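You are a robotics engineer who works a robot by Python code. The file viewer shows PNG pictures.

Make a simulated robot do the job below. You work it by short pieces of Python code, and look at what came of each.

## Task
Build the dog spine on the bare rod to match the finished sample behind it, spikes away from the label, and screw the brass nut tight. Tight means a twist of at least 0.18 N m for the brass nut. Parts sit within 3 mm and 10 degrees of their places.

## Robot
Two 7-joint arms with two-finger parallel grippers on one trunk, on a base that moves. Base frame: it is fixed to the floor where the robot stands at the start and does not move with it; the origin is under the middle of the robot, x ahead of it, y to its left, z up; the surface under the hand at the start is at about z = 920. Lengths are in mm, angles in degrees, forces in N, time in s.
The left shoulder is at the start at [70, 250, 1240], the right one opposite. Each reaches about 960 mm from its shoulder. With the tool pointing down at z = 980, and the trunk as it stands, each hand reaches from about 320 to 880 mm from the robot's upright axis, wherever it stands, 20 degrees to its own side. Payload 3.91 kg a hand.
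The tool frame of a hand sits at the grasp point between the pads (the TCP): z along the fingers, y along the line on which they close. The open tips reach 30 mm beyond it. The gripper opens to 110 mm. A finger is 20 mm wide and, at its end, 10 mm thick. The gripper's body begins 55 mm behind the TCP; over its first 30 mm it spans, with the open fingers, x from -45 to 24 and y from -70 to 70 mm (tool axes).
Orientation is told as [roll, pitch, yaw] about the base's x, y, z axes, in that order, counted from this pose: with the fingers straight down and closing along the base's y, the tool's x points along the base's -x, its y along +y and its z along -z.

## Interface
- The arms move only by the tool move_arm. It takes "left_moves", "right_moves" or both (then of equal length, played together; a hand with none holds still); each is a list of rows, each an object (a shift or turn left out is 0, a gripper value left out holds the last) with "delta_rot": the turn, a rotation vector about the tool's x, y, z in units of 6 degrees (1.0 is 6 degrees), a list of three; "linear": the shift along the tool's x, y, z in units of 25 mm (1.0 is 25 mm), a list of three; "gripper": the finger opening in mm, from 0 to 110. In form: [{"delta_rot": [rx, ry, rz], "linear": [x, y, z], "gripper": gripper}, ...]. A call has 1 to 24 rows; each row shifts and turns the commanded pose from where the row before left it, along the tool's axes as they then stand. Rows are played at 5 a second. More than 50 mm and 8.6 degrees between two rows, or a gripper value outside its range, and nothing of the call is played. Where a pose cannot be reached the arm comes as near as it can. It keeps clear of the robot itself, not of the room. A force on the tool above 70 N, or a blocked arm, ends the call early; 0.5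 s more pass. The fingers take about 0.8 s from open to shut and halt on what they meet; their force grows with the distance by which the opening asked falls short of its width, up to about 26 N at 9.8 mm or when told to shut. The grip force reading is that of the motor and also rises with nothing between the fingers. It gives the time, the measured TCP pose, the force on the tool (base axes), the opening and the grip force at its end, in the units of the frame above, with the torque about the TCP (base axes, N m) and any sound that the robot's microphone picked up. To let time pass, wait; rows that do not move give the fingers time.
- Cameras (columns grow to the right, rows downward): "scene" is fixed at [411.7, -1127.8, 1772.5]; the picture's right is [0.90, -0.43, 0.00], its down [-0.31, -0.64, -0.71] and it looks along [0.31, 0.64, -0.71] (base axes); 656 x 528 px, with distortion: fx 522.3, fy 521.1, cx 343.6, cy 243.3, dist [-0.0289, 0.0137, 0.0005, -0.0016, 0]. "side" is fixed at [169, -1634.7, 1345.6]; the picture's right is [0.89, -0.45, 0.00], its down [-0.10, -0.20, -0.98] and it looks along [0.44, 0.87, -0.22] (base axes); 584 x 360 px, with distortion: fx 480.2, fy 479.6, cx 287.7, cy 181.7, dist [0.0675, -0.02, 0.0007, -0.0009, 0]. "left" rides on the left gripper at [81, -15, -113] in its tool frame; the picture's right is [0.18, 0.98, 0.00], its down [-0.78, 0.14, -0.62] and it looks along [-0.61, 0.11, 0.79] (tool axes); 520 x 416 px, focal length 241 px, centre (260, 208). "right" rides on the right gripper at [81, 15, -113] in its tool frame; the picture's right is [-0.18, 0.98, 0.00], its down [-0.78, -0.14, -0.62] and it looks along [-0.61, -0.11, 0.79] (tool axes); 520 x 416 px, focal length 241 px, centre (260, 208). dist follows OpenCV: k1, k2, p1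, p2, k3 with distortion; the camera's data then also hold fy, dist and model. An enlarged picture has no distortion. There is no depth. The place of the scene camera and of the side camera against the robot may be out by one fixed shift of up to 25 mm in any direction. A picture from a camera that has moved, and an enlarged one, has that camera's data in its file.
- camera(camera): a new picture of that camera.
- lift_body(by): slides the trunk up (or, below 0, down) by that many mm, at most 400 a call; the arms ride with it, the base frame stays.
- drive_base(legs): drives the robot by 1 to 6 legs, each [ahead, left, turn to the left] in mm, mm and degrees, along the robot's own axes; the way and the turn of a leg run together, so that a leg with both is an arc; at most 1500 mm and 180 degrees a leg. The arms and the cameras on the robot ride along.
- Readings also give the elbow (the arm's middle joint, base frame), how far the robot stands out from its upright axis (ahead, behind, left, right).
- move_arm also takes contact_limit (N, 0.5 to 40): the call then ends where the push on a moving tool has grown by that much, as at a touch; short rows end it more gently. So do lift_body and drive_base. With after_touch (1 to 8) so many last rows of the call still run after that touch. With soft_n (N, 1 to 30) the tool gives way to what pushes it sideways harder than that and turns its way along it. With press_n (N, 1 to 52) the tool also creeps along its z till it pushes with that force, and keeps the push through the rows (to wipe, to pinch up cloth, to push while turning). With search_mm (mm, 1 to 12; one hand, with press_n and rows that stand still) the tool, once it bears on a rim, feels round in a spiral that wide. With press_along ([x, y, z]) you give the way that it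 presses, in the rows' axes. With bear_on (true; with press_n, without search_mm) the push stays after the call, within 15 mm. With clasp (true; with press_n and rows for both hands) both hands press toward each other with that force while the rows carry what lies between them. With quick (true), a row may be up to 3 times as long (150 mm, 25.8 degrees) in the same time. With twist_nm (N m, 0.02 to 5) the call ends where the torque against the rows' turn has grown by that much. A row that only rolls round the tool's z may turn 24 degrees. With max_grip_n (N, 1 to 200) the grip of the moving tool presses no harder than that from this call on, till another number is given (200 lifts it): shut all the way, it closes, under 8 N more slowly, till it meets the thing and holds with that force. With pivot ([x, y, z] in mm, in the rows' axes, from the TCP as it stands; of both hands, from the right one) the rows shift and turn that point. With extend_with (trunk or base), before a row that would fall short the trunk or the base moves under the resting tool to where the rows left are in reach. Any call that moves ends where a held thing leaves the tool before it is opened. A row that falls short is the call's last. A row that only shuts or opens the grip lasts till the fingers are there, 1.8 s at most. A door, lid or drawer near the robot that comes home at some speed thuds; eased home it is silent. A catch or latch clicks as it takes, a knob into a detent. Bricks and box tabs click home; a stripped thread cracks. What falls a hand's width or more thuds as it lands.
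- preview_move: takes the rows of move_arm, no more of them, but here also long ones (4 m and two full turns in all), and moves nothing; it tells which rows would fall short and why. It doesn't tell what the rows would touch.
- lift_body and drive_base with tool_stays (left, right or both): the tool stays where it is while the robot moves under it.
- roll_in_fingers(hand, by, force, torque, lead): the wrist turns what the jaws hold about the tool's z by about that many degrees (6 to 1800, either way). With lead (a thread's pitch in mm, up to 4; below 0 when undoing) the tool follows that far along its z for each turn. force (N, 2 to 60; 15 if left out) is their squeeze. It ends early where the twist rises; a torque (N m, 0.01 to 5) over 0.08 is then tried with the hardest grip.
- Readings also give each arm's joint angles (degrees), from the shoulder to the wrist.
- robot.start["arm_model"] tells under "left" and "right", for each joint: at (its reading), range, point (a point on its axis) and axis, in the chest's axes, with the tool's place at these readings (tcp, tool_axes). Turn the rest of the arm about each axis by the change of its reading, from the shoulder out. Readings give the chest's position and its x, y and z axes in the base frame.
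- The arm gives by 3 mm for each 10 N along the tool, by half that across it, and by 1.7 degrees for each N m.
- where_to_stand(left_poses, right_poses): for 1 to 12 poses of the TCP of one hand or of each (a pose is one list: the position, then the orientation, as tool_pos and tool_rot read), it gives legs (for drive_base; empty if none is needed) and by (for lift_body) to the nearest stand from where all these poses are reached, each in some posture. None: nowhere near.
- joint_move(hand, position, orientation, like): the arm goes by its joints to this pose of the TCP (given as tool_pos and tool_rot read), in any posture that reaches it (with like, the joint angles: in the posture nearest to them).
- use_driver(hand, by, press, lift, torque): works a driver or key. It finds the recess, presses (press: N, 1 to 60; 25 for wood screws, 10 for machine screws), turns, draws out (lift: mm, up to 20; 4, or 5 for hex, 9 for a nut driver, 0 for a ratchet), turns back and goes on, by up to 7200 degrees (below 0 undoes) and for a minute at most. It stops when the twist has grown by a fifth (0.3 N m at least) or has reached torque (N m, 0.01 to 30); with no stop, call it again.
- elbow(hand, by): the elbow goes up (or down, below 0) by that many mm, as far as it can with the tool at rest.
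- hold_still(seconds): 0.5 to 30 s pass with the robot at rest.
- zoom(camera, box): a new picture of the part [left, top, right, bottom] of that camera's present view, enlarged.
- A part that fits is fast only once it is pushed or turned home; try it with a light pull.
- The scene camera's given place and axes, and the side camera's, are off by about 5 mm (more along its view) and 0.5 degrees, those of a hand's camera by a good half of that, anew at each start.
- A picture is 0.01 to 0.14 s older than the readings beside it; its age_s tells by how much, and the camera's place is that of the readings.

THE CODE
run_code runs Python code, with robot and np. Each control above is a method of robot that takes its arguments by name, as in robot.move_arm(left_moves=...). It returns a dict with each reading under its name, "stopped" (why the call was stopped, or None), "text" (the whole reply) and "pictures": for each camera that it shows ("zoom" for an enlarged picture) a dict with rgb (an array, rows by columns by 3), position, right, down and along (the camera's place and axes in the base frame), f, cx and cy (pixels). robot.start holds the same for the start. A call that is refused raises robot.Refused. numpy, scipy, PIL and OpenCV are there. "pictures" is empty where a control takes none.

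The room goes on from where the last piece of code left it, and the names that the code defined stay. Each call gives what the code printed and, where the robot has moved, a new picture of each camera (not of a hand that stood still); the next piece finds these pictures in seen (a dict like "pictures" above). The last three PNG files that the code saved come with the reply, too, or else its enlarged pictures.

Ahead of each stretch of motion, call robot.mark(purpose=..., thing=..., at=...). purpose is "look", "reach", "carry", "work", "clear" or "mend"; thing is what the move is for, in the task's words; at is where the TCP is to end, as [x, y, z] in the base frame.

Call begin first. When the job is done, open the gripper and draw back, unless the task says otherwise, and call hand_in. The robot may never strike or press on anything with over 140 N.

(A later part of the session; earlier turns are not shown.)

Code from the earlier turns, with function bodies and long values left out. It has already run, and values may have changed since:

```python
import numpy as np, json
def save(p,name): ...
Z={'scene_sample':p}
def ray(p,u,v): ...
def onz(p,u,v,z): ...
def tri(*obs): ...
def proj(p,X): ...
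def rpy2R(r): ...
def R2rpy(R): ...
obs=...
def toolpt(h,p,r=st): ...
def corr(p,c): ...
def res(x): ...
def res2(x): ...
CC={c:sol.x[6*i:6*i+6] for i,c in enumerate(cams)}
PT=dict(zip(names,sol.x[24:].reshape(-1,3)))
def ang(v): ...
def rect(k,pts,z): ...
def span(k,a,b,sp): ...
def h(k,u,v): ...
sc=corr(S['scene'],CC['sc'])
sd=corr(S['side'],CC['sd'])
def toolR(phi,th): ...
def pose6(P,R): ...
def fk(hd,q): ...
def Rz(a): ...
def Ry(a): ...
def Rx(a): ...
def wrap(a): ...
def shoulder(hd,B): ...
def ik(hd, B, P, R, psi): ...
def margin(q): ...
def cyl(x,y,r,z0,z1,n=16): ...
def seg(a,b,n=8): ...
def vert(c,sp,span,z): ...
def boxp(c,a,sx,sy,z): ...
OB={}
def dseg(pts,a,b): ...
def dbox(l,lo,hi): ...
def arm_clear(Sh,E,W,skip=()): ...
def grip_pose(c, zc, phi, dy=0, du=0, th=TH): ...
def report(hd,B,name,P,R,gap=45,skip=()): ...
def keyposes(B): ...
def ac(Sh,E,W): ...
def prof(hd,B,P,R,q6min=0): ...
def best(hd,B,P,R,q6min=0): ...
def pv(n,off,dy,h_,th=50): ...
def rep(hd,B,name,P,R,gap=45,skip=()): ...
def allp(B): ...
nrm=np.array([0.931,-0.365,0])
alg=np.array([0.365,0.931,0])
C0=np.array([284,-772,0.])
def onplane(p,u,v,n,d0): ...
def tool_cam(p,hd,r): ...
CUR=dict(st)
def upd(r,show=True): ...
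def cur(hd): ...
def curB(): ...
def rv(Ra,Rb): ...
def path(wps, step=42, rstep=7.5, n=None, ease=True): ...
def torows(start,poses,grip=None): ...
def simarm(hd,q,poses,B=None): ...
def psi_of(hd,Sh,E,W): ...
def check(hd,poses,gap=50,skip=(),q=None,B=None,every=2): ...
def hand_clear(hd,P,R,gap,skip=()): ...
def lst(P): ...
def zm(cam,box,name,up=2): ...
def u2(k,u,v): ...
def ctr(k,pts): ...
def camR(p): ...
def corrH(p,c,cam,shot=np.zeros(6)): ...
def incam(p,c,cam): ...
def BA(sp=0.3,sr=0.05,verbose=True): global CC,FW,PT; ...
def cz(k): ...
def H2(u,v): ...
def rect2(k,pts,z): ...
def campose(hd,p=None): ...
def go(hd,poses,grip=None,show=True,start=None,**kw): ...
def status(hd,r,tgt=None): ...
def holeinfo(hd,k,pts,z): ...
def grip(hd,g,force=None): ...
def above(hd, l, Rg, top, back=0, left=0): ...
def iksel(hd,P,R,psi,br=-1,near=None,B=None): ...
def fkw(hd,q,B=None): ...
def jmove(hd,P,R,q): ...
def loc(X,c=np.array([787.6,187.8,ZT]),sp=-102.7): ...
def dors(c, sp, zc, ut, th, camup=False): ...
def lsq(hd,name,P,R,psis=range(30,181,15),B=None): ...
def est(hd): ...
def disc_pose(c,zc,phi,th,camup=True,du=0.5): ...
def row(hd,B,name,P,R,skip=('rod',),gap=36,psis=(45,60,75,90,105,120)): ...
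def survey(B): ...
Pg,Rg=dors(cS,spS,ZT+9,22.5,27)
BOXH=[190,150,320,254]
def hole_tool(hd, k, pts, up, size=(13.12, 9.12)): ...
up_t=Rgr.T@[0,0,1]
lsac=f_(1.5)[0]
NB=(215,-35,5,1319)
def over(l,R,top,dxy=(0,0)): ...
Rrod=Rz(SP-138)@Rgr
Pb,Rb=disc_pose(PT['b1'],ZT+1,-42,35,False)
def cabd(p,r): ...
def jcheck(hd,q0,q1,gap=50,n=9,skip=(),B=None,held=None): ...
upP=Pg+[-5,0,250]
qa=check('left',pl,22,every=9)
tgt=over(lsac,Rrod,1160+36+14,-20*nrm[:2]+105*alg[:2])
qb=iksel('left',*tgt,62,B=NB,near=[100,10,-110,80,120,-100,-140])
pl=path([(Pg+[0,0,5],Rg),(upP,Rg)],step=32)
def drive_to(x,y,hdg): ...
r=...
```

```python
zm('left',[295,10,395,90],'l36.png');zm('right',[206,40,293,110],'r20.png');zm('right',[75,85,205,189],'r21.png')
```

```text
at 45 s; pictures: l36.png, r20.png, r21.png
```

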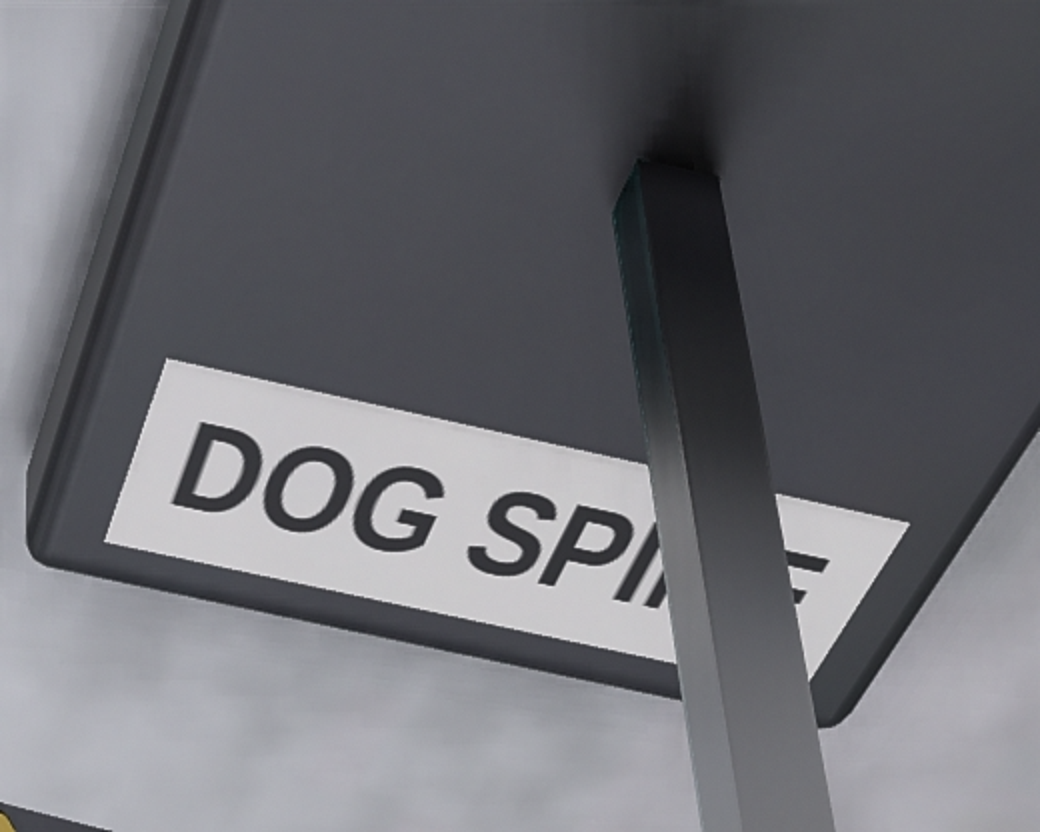

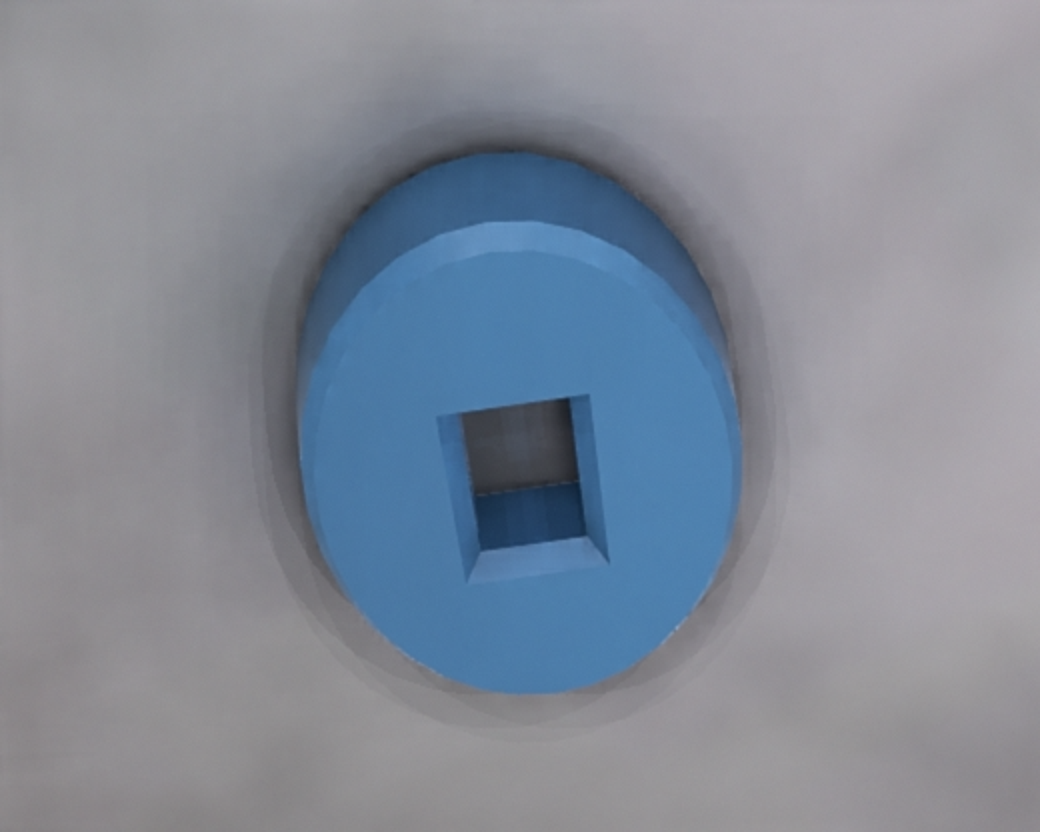

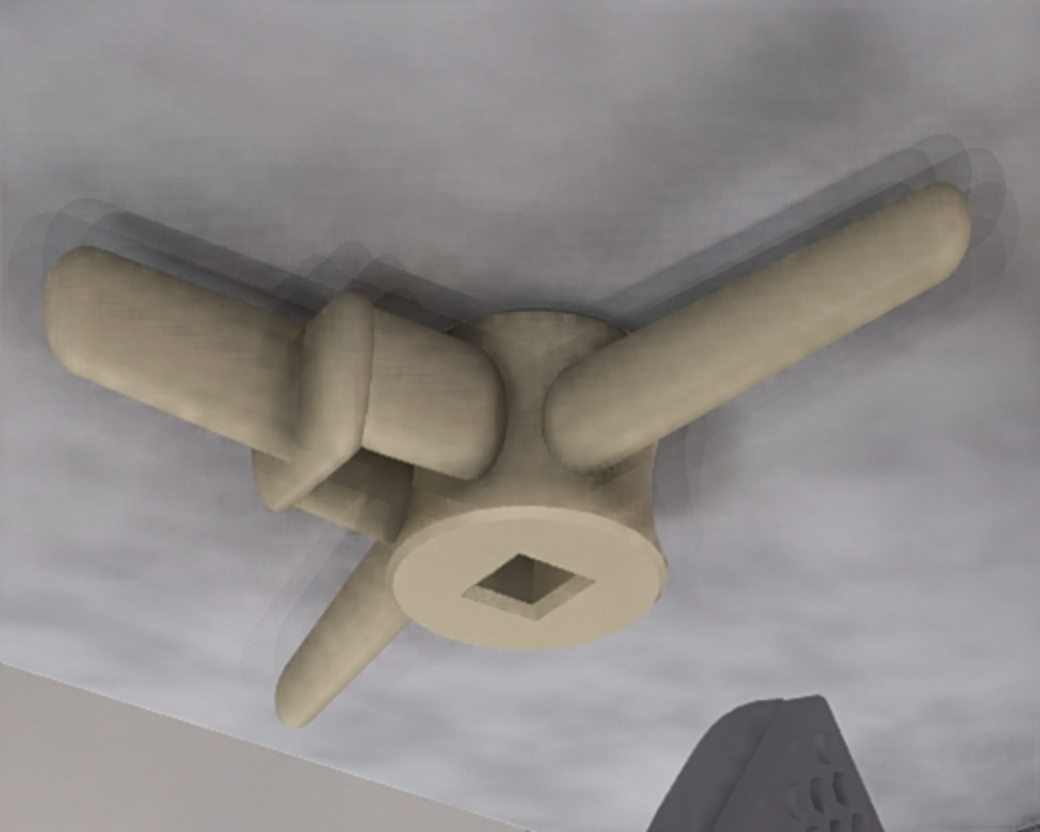

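```python
def isect(pts):
    p=[np.array([*a,1.]) for a in pts];x=np.cross(np.cross(p[0],p[2]),np.cross(p[1],p[3]));return x[:2]/x[2]
obs['tip']+=[u2('l34.png',587,647),u2('s13.png',633,792)]
obs['c1']+=[u2('l36.png',104,541)];obs['c2']+=[u2('l36.png',167,358)];obs['c4']+=[u2('l36.png',910,523)];obs['f1']+=[u2('l36.png',640,157)];obs['f2']+=[u2('l36.png',611,212)]
b1c=[(436,416),(589,393),(609,563),(467,583)];v3c=[(522,553),(597,581),(538,621),(461,595)]
obs['b1']+=[u2('r20.png',*isect(b1c))];obs['v3']+=[u2('r21.png',*isect(v3c))]
obs['held']=[u2('s13.png',537,344),u2('l35.png',*isect([(411,603),(556,622),(544,654),(403,638)]))]
BA(0.9,0.12);print()
Pe,Re=est('left');print('hole from arm',Pe+Re@lsac,'from pictures',PT['held'])
rect2('r20.png',b1c,PT['b1'][2]);rect2('r21.png',v3c,PT['v3'][2])
print([onz(*h('l34.png',*p),PT['tip'][2]-16.5) for p in [(467,470),(518,421),(647,443)]])
```

```text
cost 35.803762540155844 {'sc': array([ -8.06,  -7.5 , -13.66,  -0.34,  -0.01,   0.1 ]), 'sd': array([ -6.21,   2.57, -15.83,   0.52,   0.07,   0.  ]), 'L': array([ 6.33,  0.83, -3.38,  0.11,  0.16, -0.12]), 'R': array([-0.54, -2.3 ,  0.17, -0.06, -0.3 , -0.22])} [9.8  0.85]
[[-0.44 -0.13  0.82  0.01 -0.02 -0.  ]
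 [ 0.04  0.74  0.34  0.06 -0.03  0.07]
 [-0.26 -0.13  0.58  0.07 -0.02 -0.05]
 [-0.64  0.08 -0.41  0.01  0.01  0.01]
 [-0.25 -1.01 -0.48 -0.07  0.06  0.05]
 [-0.01  0.39  0.33  0.01 -0.02 -0.03]
 [ 0.58 -0.   -0.57  0.01 -0.07  0.01]
 [ 1.03  0.08 -0.5   0.08 -0.05  0.01]]
[('tip', 's4.png', [-0.3, -1.6]), ('c2', 'l2.png', [-1.3, 0.0]), ('v4b', 'l5.png', [0.5, -1.5]), ('f1.png', [-0.0, -0.9]), ('f1.png', [-0.1, 0.5]), ('f2.png', [0.2, 0.7]), ('f2.png', [0.6, 1.3]), ('l12.png', [-0.3, -0.4]), ('l12.png', [0.1, 0.2]), ('l12.png', [0.6, -1.7]), ('f3.png', [0.6, -0.1]), ('f3.png', [1.0, -0.0]), ('f4.png', [-1.2, 0.3]), ('f4.png', [-1.0, -0.6])]
tip [ 724.95   43.46 1161.75]; c1 [690.59 108.03 942.42]; c2 [713.39 100.74 942.41]; c3 [660.03  12.87 942.33]; c4 [682.65   5.55 942.37]; snut [ 667.19 -265.84 1164.28]; v4 [845.34 -66.2  946.71]; v5 [683.01 -80.78 946.7 ]; v1 [ 432.21 -685.54  946.78]; v1a [ 382.14 -648.46  933.56]; v1b [ 486.92 -716.27  933.55]; v2 [ 626.31 -747.79  946.77]; v3 [ 839.28 -867.53  946.55]; b1 [ 882.11 -754.94  926.8 ]; b4 [ 860.59 -147.77  926.58]; wheel [944.6  118.96 948.09]; v4a [797.22 -46.6  933.62]; v4b [891.22 -94.34 933.82]; sac [787.9  188.14 956.11]; red [ 783.11 -702.92  926.76]; b2 [ 745.93 -457.83  926.77]; b3 [ 829.61 -268.63  926.75]; nut [ 776.75 -388.47  934.81]; sac2 [748.96 259.2  956.2 ]; f1 [730.06  47.76 942.18]; f2 [724.41  49.83 942.29]; f3 [721.24  41.28 942.49]; held [ 745.22  148.04 1211.28]; 
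hole from arm [ 744.9   148.58 1210.63] from pictures [ 745.22  148.04 1211.28]
r20.png c [ 881.87 -755.04  926.8 ] a 9.1 44.5 b 13.0 -45.5
r21.png c [ 839.25 -867.37  946.55] a 8.97 -13.8 b 12.91 -103.8
[array([ 720.35,   48.29, 1145.25]), array([ 726.38,   46.38, 1145.25]), array([ 723.32,   36.88, 1145.25])]
at 45 s; pictures: none, as the robot has not moved
```

```python
ZT=920.1;TIP=PT['tip'].copy();ROD=np.array([725.2,43.9]);SP=-17.8;ZB=942.3
OB['rod']=seg([*ROD,942],[*ROD,1162],45)
CMD={'left':tgt,'right':(Pb+[0,0,70],Rb)}
def mv(hd,poses,grip=None,still=0,**kw):
    # rows counted from the last commanded pose
    rows=torows(CMD[hd],poses,grip)+[dict(linear=[0,0,0]) for _ in range(still)]
    r=upd(robot.move_arm(**{hd+'_moves':rows},**kw),False);status(hd,r,poses[-1])
    CMD[hd]=poses[-1]
    if r['stopped']: print('!!! commanded pose is no longer known')
    return r
held=0.5*(PT['held']+Pe+Re@lsac)
d=np.array([TIP[0],TIP[1],TIP[2]+36+6])-held;print(d)
robot.mark(purpose='carry',thing='sacrum onto the bare rod',at=lst(over(lsac,Rrod,ZB+36)[0]))
P0,R0_=CMD['left']
pl=path([(P0,R0_),(P0+[d[0]*0.8,d[1]*0.8,-1],R0_),(P0+d,R0_)],step=22)
r=mv('left',pl,still=2)
zm('scene',[200,10,309,98],'s14.png');zm('left',[190,100,320,204],'l37.png')
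```

```text
[ -20.11 -104.84   -7.2 ]
t 46.6 stop: None | P [ 760.35   32.23 1202.27] read [ 760.5   32.8 1201.5] F [-0.1, -0.4, -0.6] T [-0.04, -0.01, 0.04] gap 21.6 19.6
   err cam [ 0.01 -0.7   0.98] [-0.02  0.16  0.02] err read [ 0.16 -0.13  0.2 ] [0.01 0.16 0.09]
   q [108.2, 11.3, -108.3, 79.8, 128.1, -100.0, -139.3] psi 67 E [ 631.3  310.6 1434.8] arm (183, 'rod') chest [217.4, -39.1, 1316.3]
at 47 s; pictures: scene, left, side, s14.png, l37.png
```

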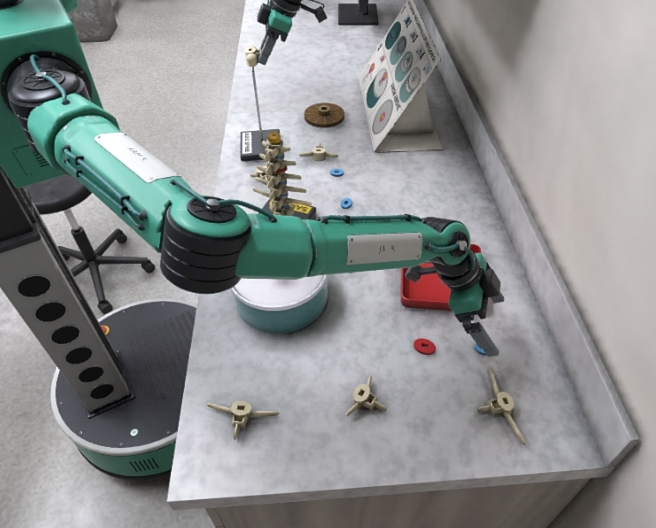

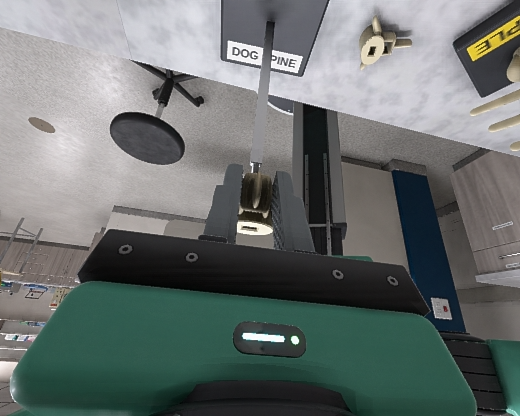

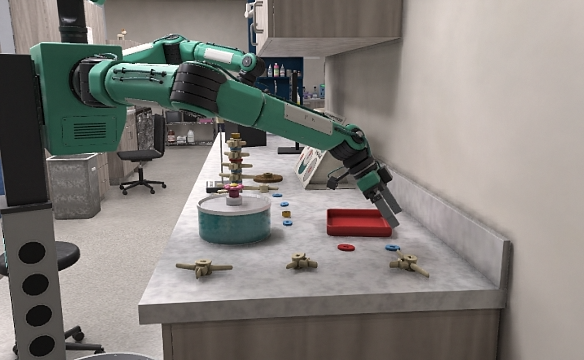

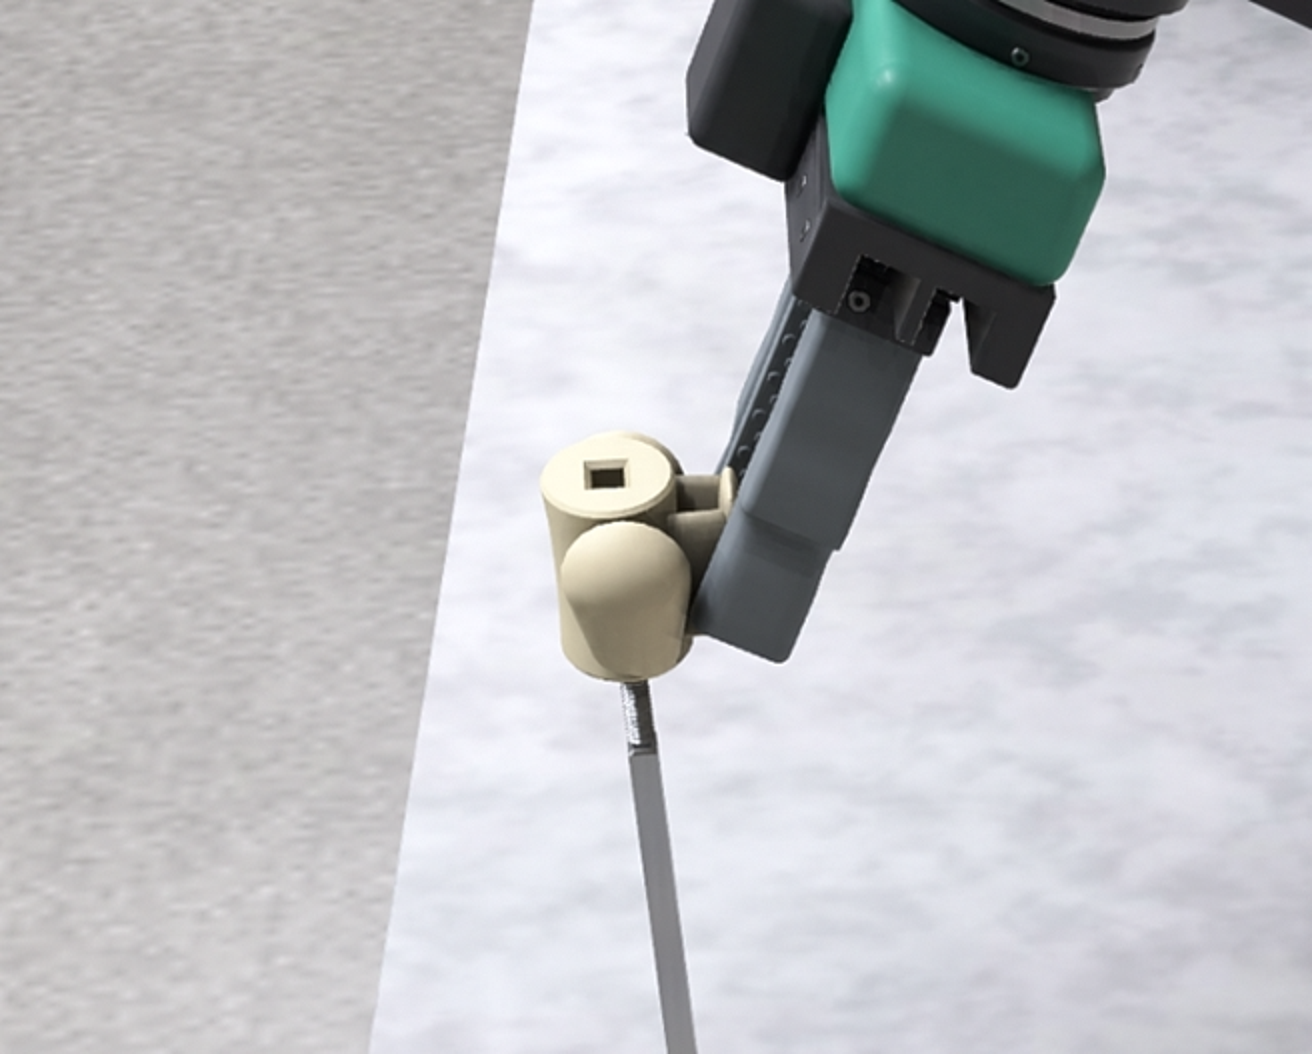

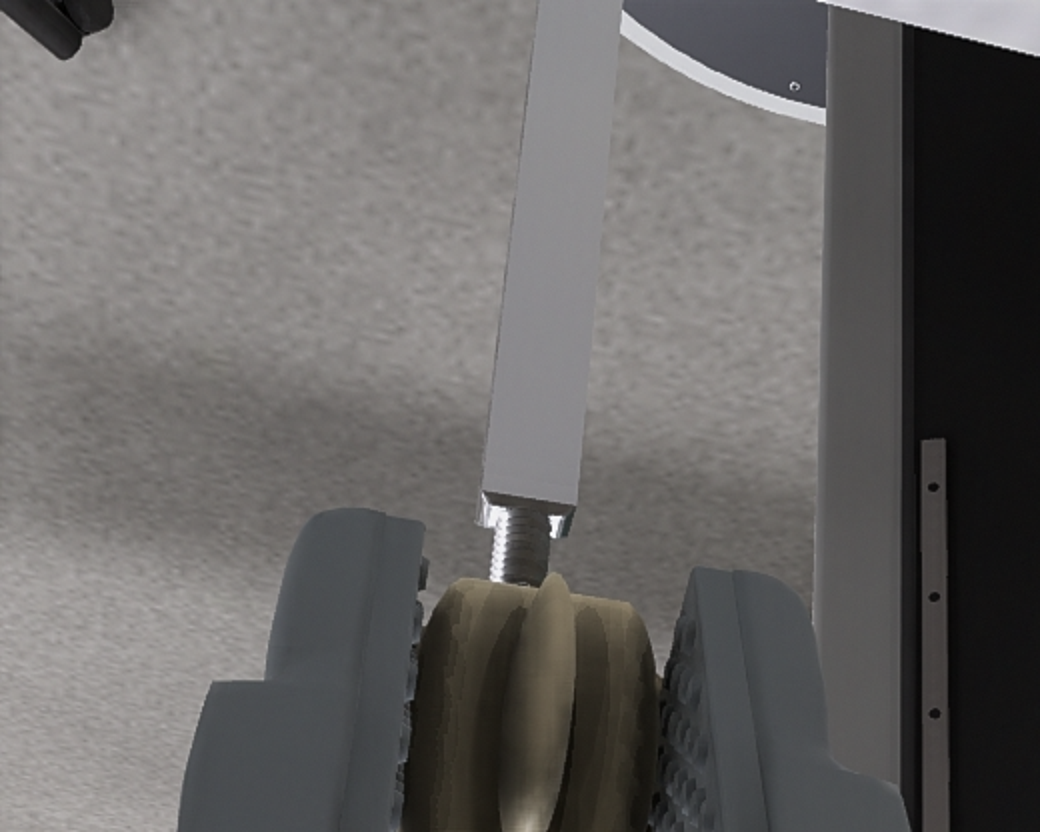

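```python
def off_scene(k,uv,top):
    # sideways offset (mm, along the picture's right) of a point seen at uv from the rod's axis
    p=cz(k);a=proj(p,[TIP[0],TIP[1],top])*2+.5;b=proj(p,[TIP[0],TIP[1],top-40])*2+.5
    t=(b-a)/np.linalg.norm(b-a);e=np.array(uv)-a;s=(np.array([TIP[0],TIP[1],top])-p['position'])@p['along']/p['f']/2
    return round(float((e[0]*t[1]-e[1]*t[0])*s),2),round(float(e@t*s),2)
def off_hand(hd,k,uv,l,up):
    c='L' if hd=='left' else 'R';o,d=ray(incam(Z[k],CC[c],c),*H2(*uv));n=np.cross(d,up);n/=np.linalg.norm(n)
    if n[1]<0:n=-n
    return round(float((o-l)@n),2)   # rod minus hole, along tool y
print('scene: tip itself',off_scene('s14.png',(640,745),TIP[2]-16),'hole',off_scene('s14.png',(605,475),TIP[2]+42))
print('hand',off_hand('left','l37.png',(521,550),lsac,up_t),off_hand('left','l37.png',(576,10),lsac,up_t))
```

```text
scene: tip itself (-0.49, -0.69) hole (-0.54, -0.63)
hand -0.84 -1.26
at 47 s; pictures: none, as the robot has not moved
```

```python
P0,R0_=CMD['left'];P1=P0-0.8*R0_[:,1]
pl=[(P1+[0,0,-z],R0_) for z in np.arange(4,61,5.)]+[(P1+[0,0,-62],R0_)]
r=mv('left',pl,still=3,contact_limit=4)
zm('scene',[200,20,309,108],'s15.png');zm('left',[190,150,320,254],'l38.png')
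```

```text
t 49.3 stop: stopped in row 11 (left hand): the force on the tool changed by as much as was asked; the commanded pose now lies on the row's line, as far along as the tool got | P [ 761.43   33.05 1156.12] read [ 761.2   32.9 1154.9] F [-3.1, -1.1, -2.8] T [-0.02, 0.01, 0.05] gap 21.6 20.4
   err cam [ 0.83 -0.65 16.83] [0.01 0.27 0.03] err read [ 0.61 -0.79 15.61] [0.09 0.13 0.15]
   q [104.9, 11.0, -110.5, 80.2, 125.7, -96.3, -139.9] psi 68 E [ 638.5  309.9 1409.7] arm (145, 'rod') chest [216.9, -39.5, 1316.2]
    stopped in row 11 (left hand): the force on the tool changed by as much as was asked; the commanded pose now lies on the row's line, as far along as the tool got
!!! commanded pose is no longer known
at 49 s; pictures: scene, left, side, s15.png, l38.png
```

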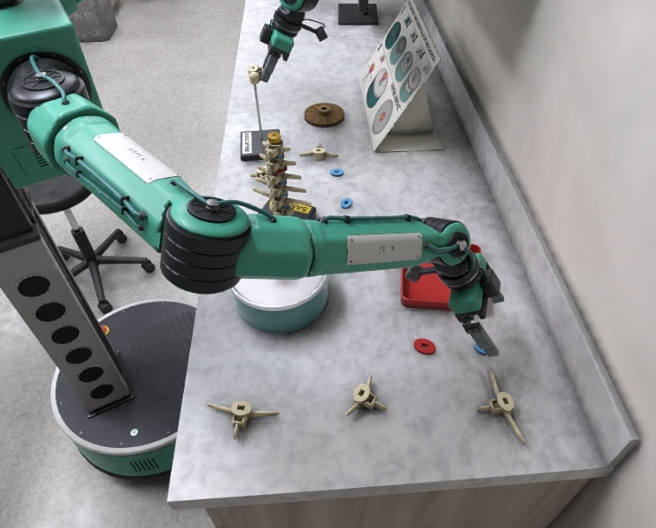

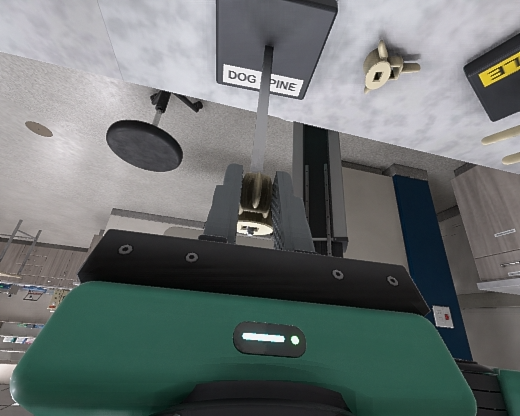

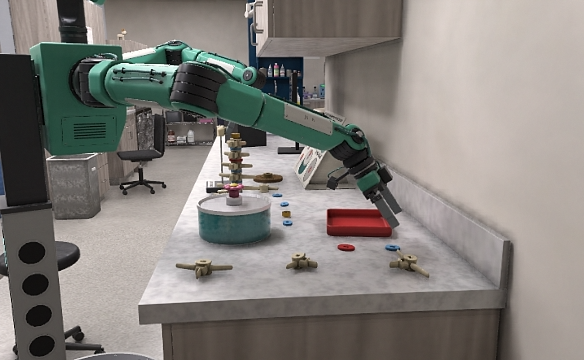

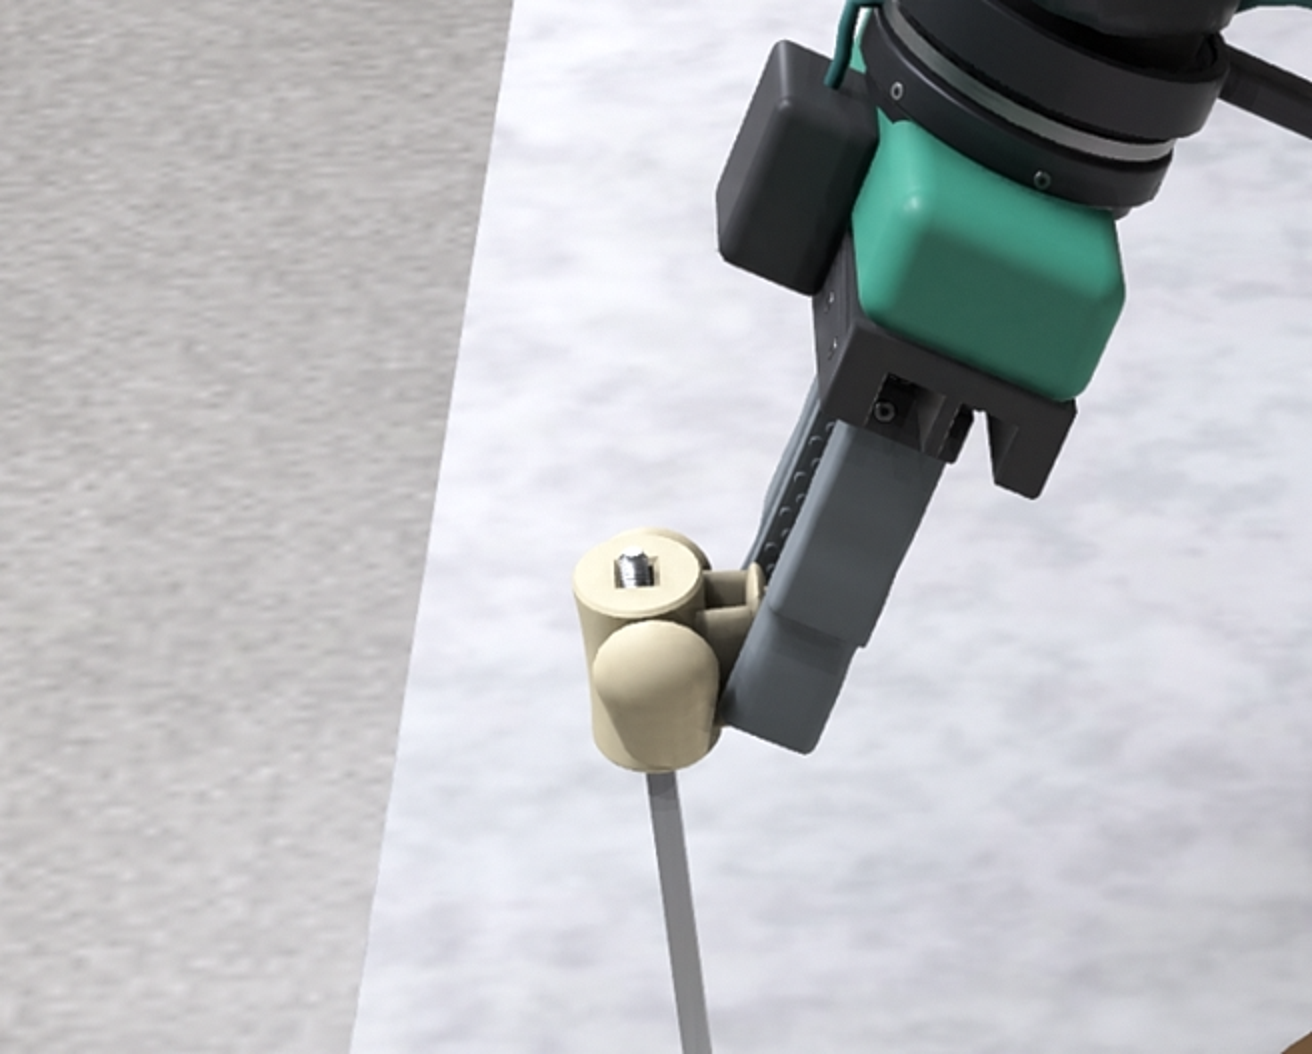

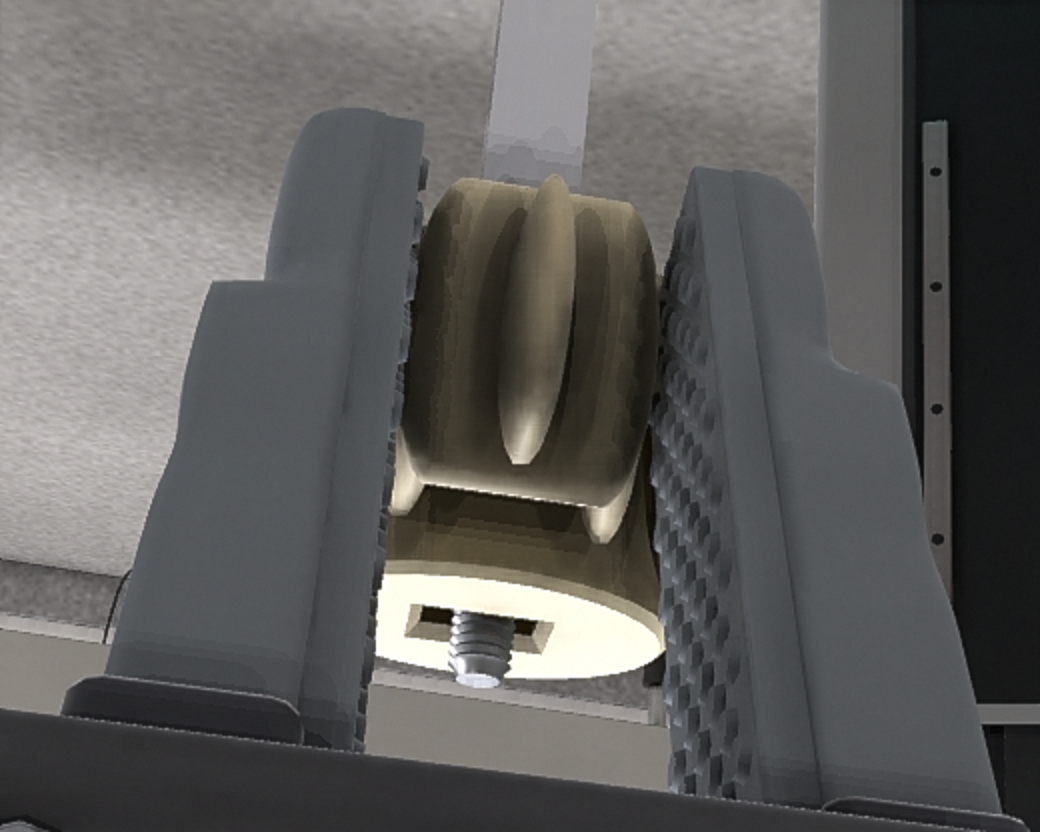

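```python
R0_=CMD['left'][1]
def slide(hd,R,dz,step,first=(0,0,0),still=2,**kw):
    n=int(np.ceil(abs(dz)/step));v=np.array([0,0,-dz/n])
    rows=[dict(linear=[float(x) for x in R.T@(v+(np.array(first) if i==0 else 0))/25]) for i in range(n)]+[dict(linear=[0,0,0]) for _ in range(still)]
    r=upd(robot.move_arm(**{hd+'_moves':rows},**kw),False);status(hd,r);return r
r=slide('left',R0_,60,5,first=(-0.5,-0.1,0),still=0,soft_n=1,contact_limit=7)
print(r['left_tool_rot'],R2rpy(R0_))
zm('scene',[200,40,309,128],'s16.png');zm('left',[190,150,320,254],'l39.png')
```

```text
t 52.1 stop: None | P [ 759.86   33.37 1097.85] read [ 759.9   33.4 1098.1] F [-6.0, 1.7, 1.7] T [0.0, 0.12, 0.01] gap 21.6 20.3
   q [99.3, 10.4, -111.4, 79.3, 121.3, -93.3, -140.1] psi 69 E [ 645.3  305.3 1370.7] arm (97, 'rod') chest [216.3, -37.7, 1316.2]
[0.1, -27.5, 161.8] [  0.15 -27.15 161.93]
at 52 s; pictures: scene, left, side, s16.png, l39.png
```

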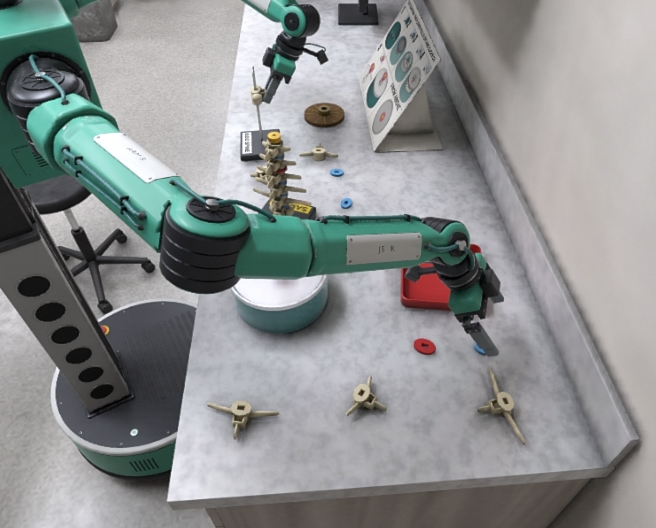

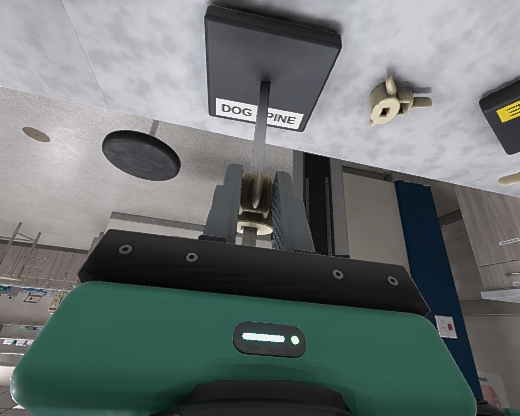

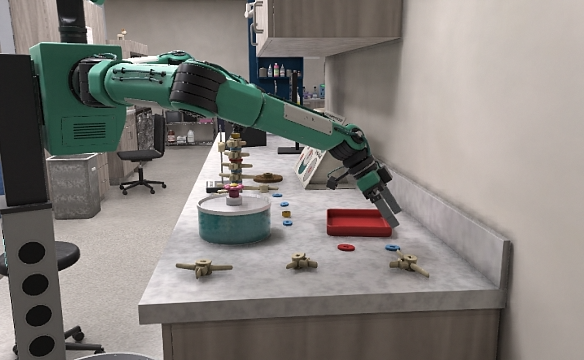

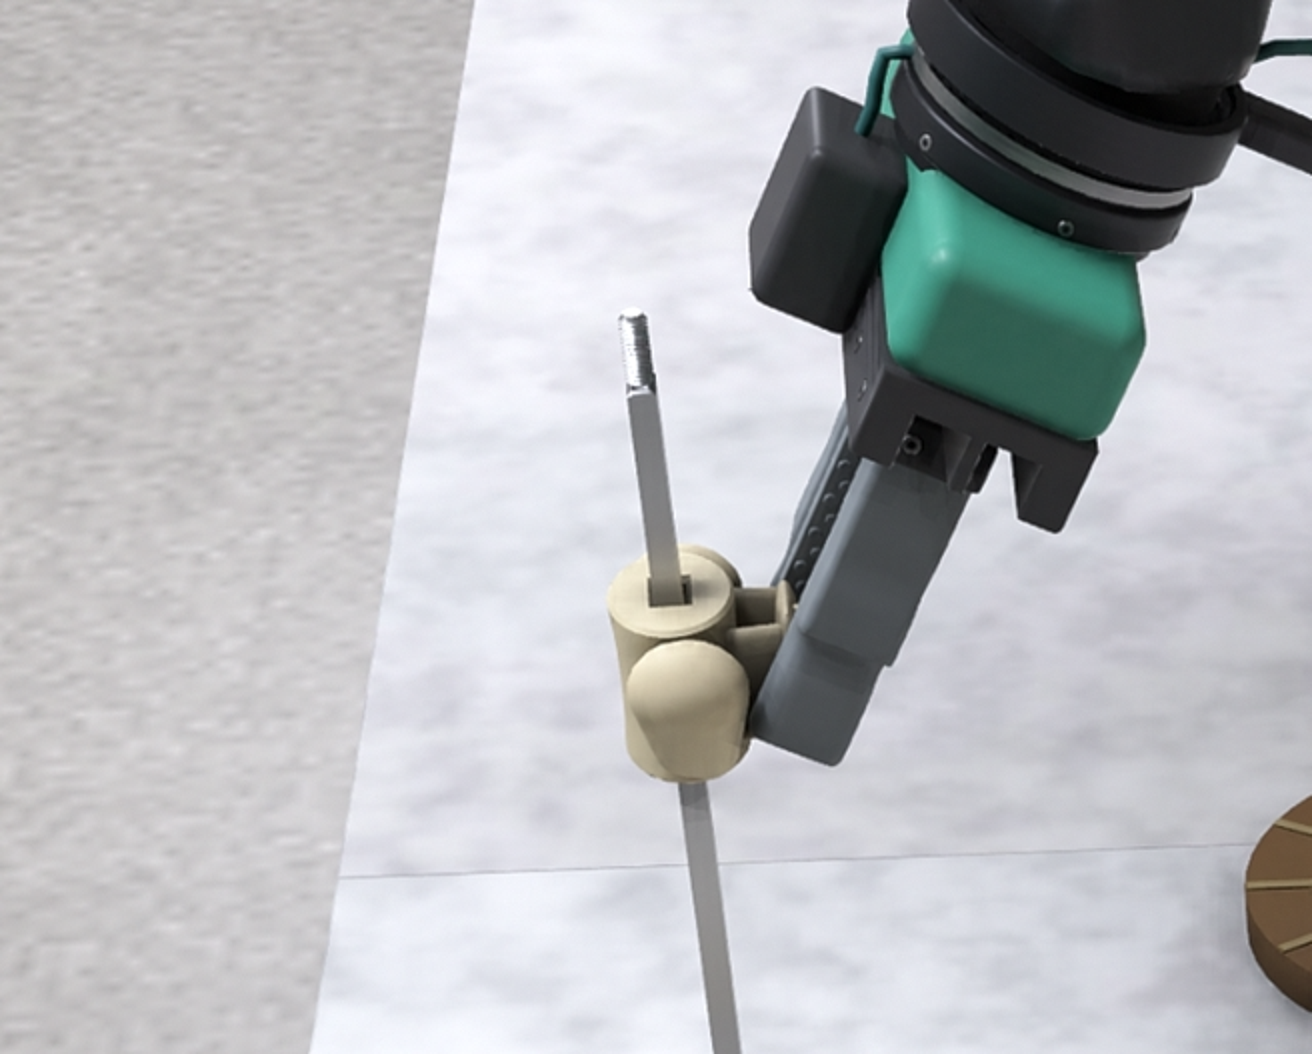

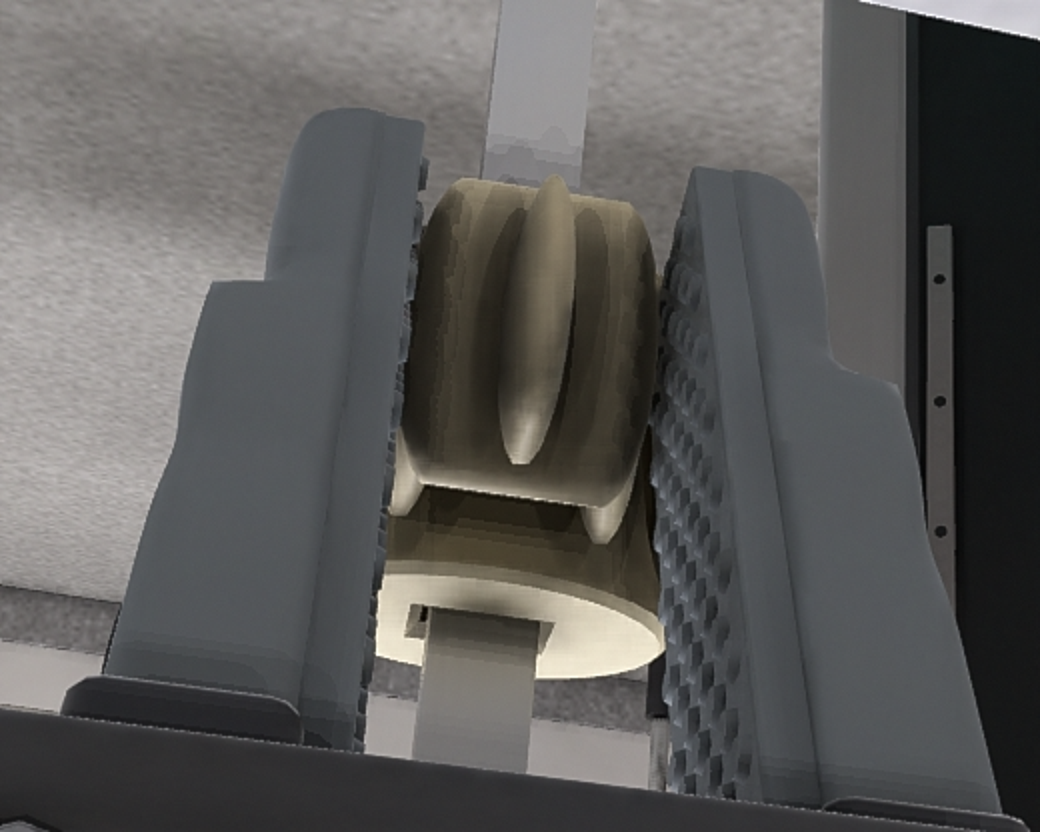

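```python
sv=Rz(SP)@[1,0,0];wv=Rz(SP)@[0,1,0]
def slide(hd,R,dz,step,first=(0,0,0),drift=(0,0,0),still=2,**kw):
    n=int(np.ceil(abs(dz)/step));v=np.array([0,0,-dz/n])+np.array(drift)/n
    rows=[dict(linear=[float(x) for x in R.T@(v+(np.array(first) if i==0 else 0))/25]) for i in range(n)]+[dict(linear=[0,0,0]) for _ in range(still)]
    r=upd(robot.move_arm(**{hd+'_moves':rows},**kw),False);status(hd,r);return r
r=slide('left',R0_,100,6,first=-1.2*sv,drift=-0.9*sv,still=3,contact_limit=10)
zm('scene',[190,20,380,172],'s17.png');zm('left',[190,100,360,254],'l40.png')
```

```text
t 57.0 stop: None | P [758.66  32.36 998.32] read [759.3  33.  997.2] F [4.6, 0.1, 1.2] T [-0.01, -0.07, -0.06] gap 21.6 20.1
   q [91.5, 8.6, -115.2, 76.3, 115.8, -86.7, -141.6] psi 68 E [ 654.1  293.7 1317. ] arm (36, 'rod') chest [217.7, -38.4, 1314.3]
at 57 s; pictures: scene, left, side, s17.png, l40.png
```

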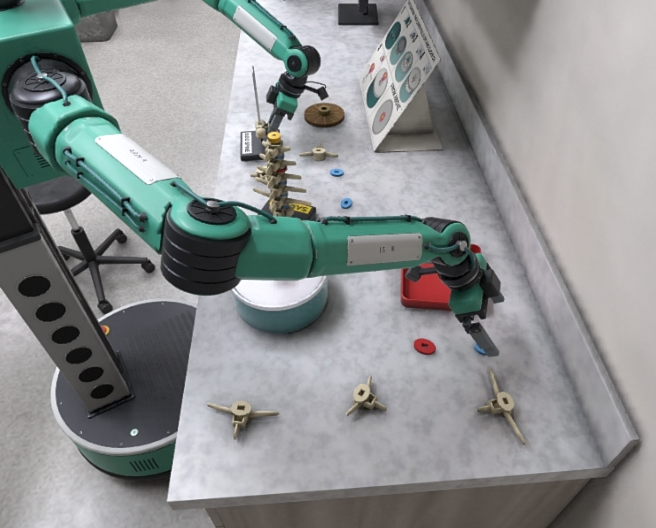

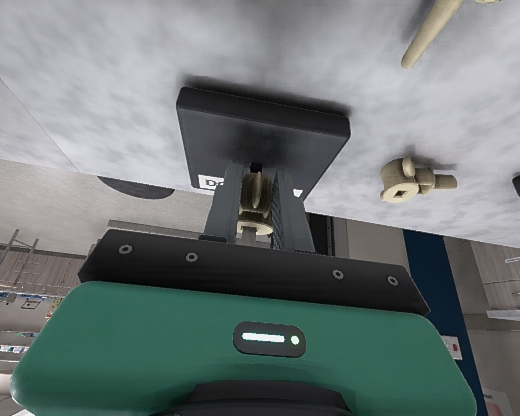

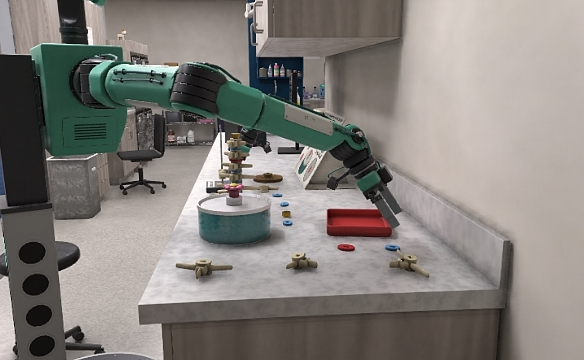

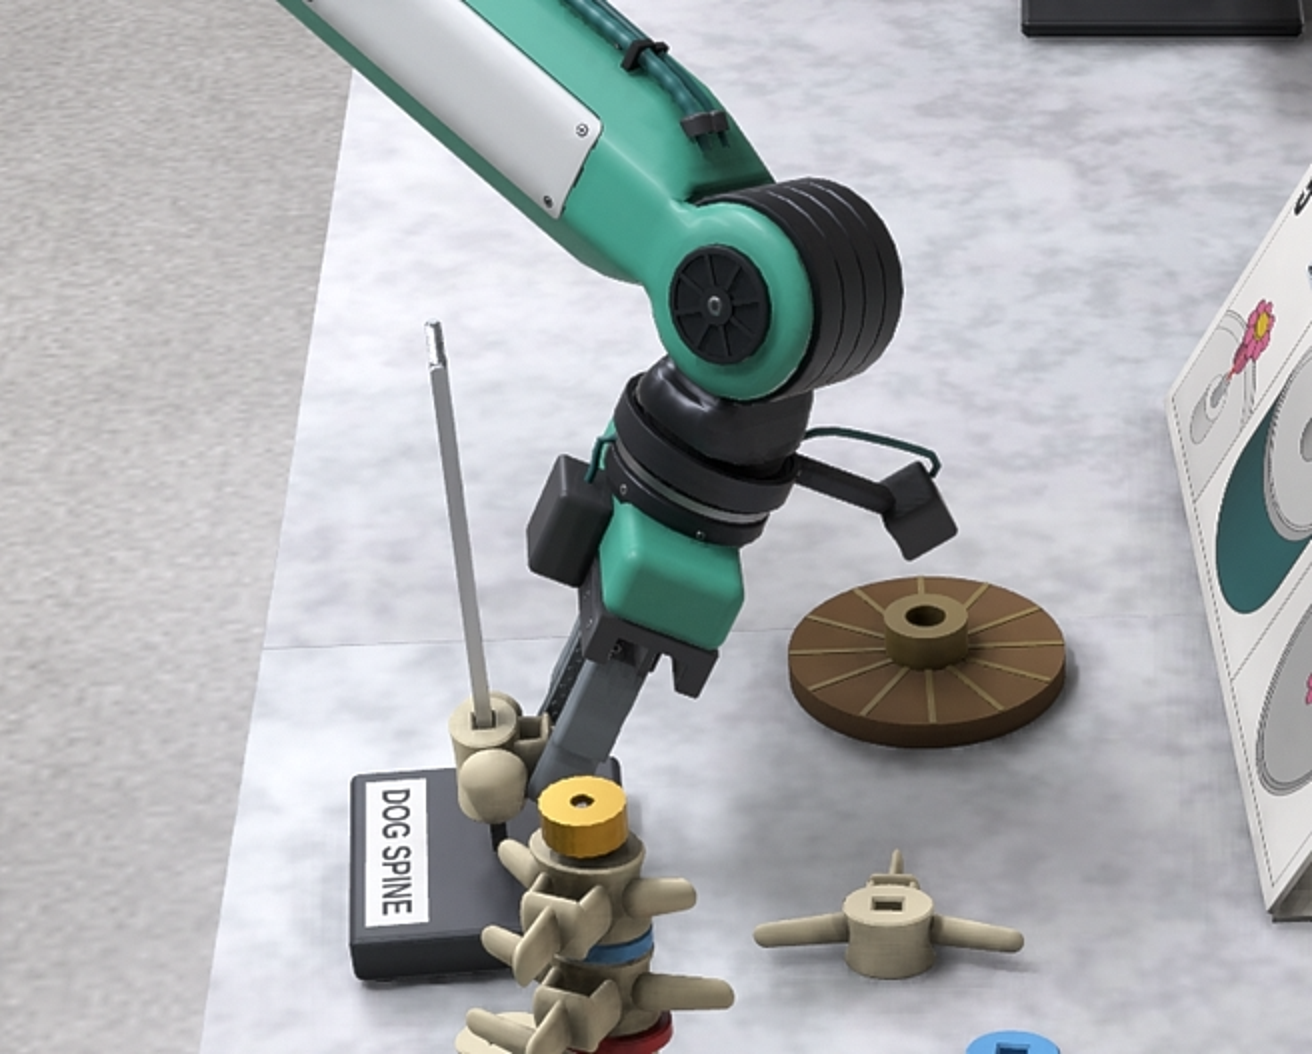

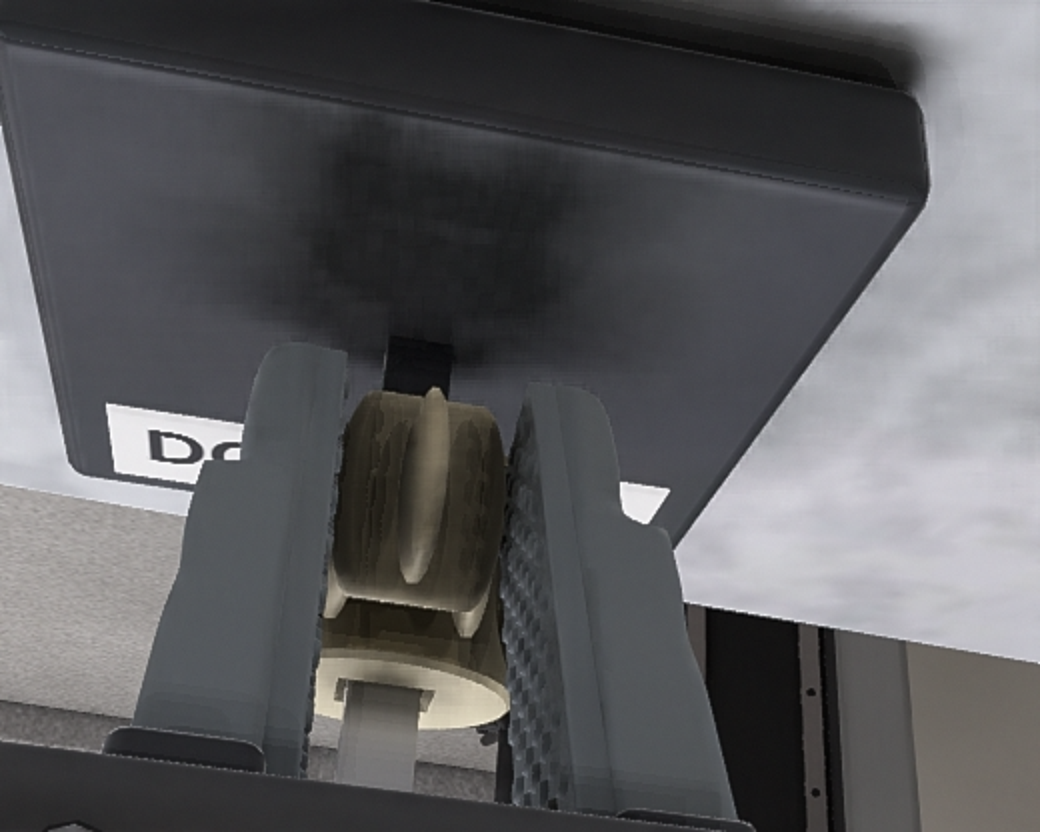

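```python
r=slide('left',R0_,24,3,first=0.6*sv,still=0,contact_limit=7)
zm('scene',[215,80,324,168],'s18.png');zm('side',[180,150,277,210],'d16.png')
```

```text
t 59.4 stop: stopped in row 8 (left hand): the force on the tool changed by as much as was asked; the commanded pose now lies on the row's line, as far along as the tool got | P [759.82  32.82 976.23] read [759.4  32.8 975.2] F [2.7, 1.1, 0.4] T [0.0, -0.05, -0.04] gap 21.6 20.1
   q [89.3, 7.8, -116.2, 74.6, 114.6, -85.3, -142.5] psi 69 E [ 653.   290.6 1304.3] arm (29, 'rod') chest [217.5, -38.5, 1318.0]
    stopped in row 8 (left hand): the force on the tool changed by as much as was asked; the commanded pose now lies on the row's line, as far along as the tool got
at 59 s; pictures: scene, left, side, s18.png, d16.png
```

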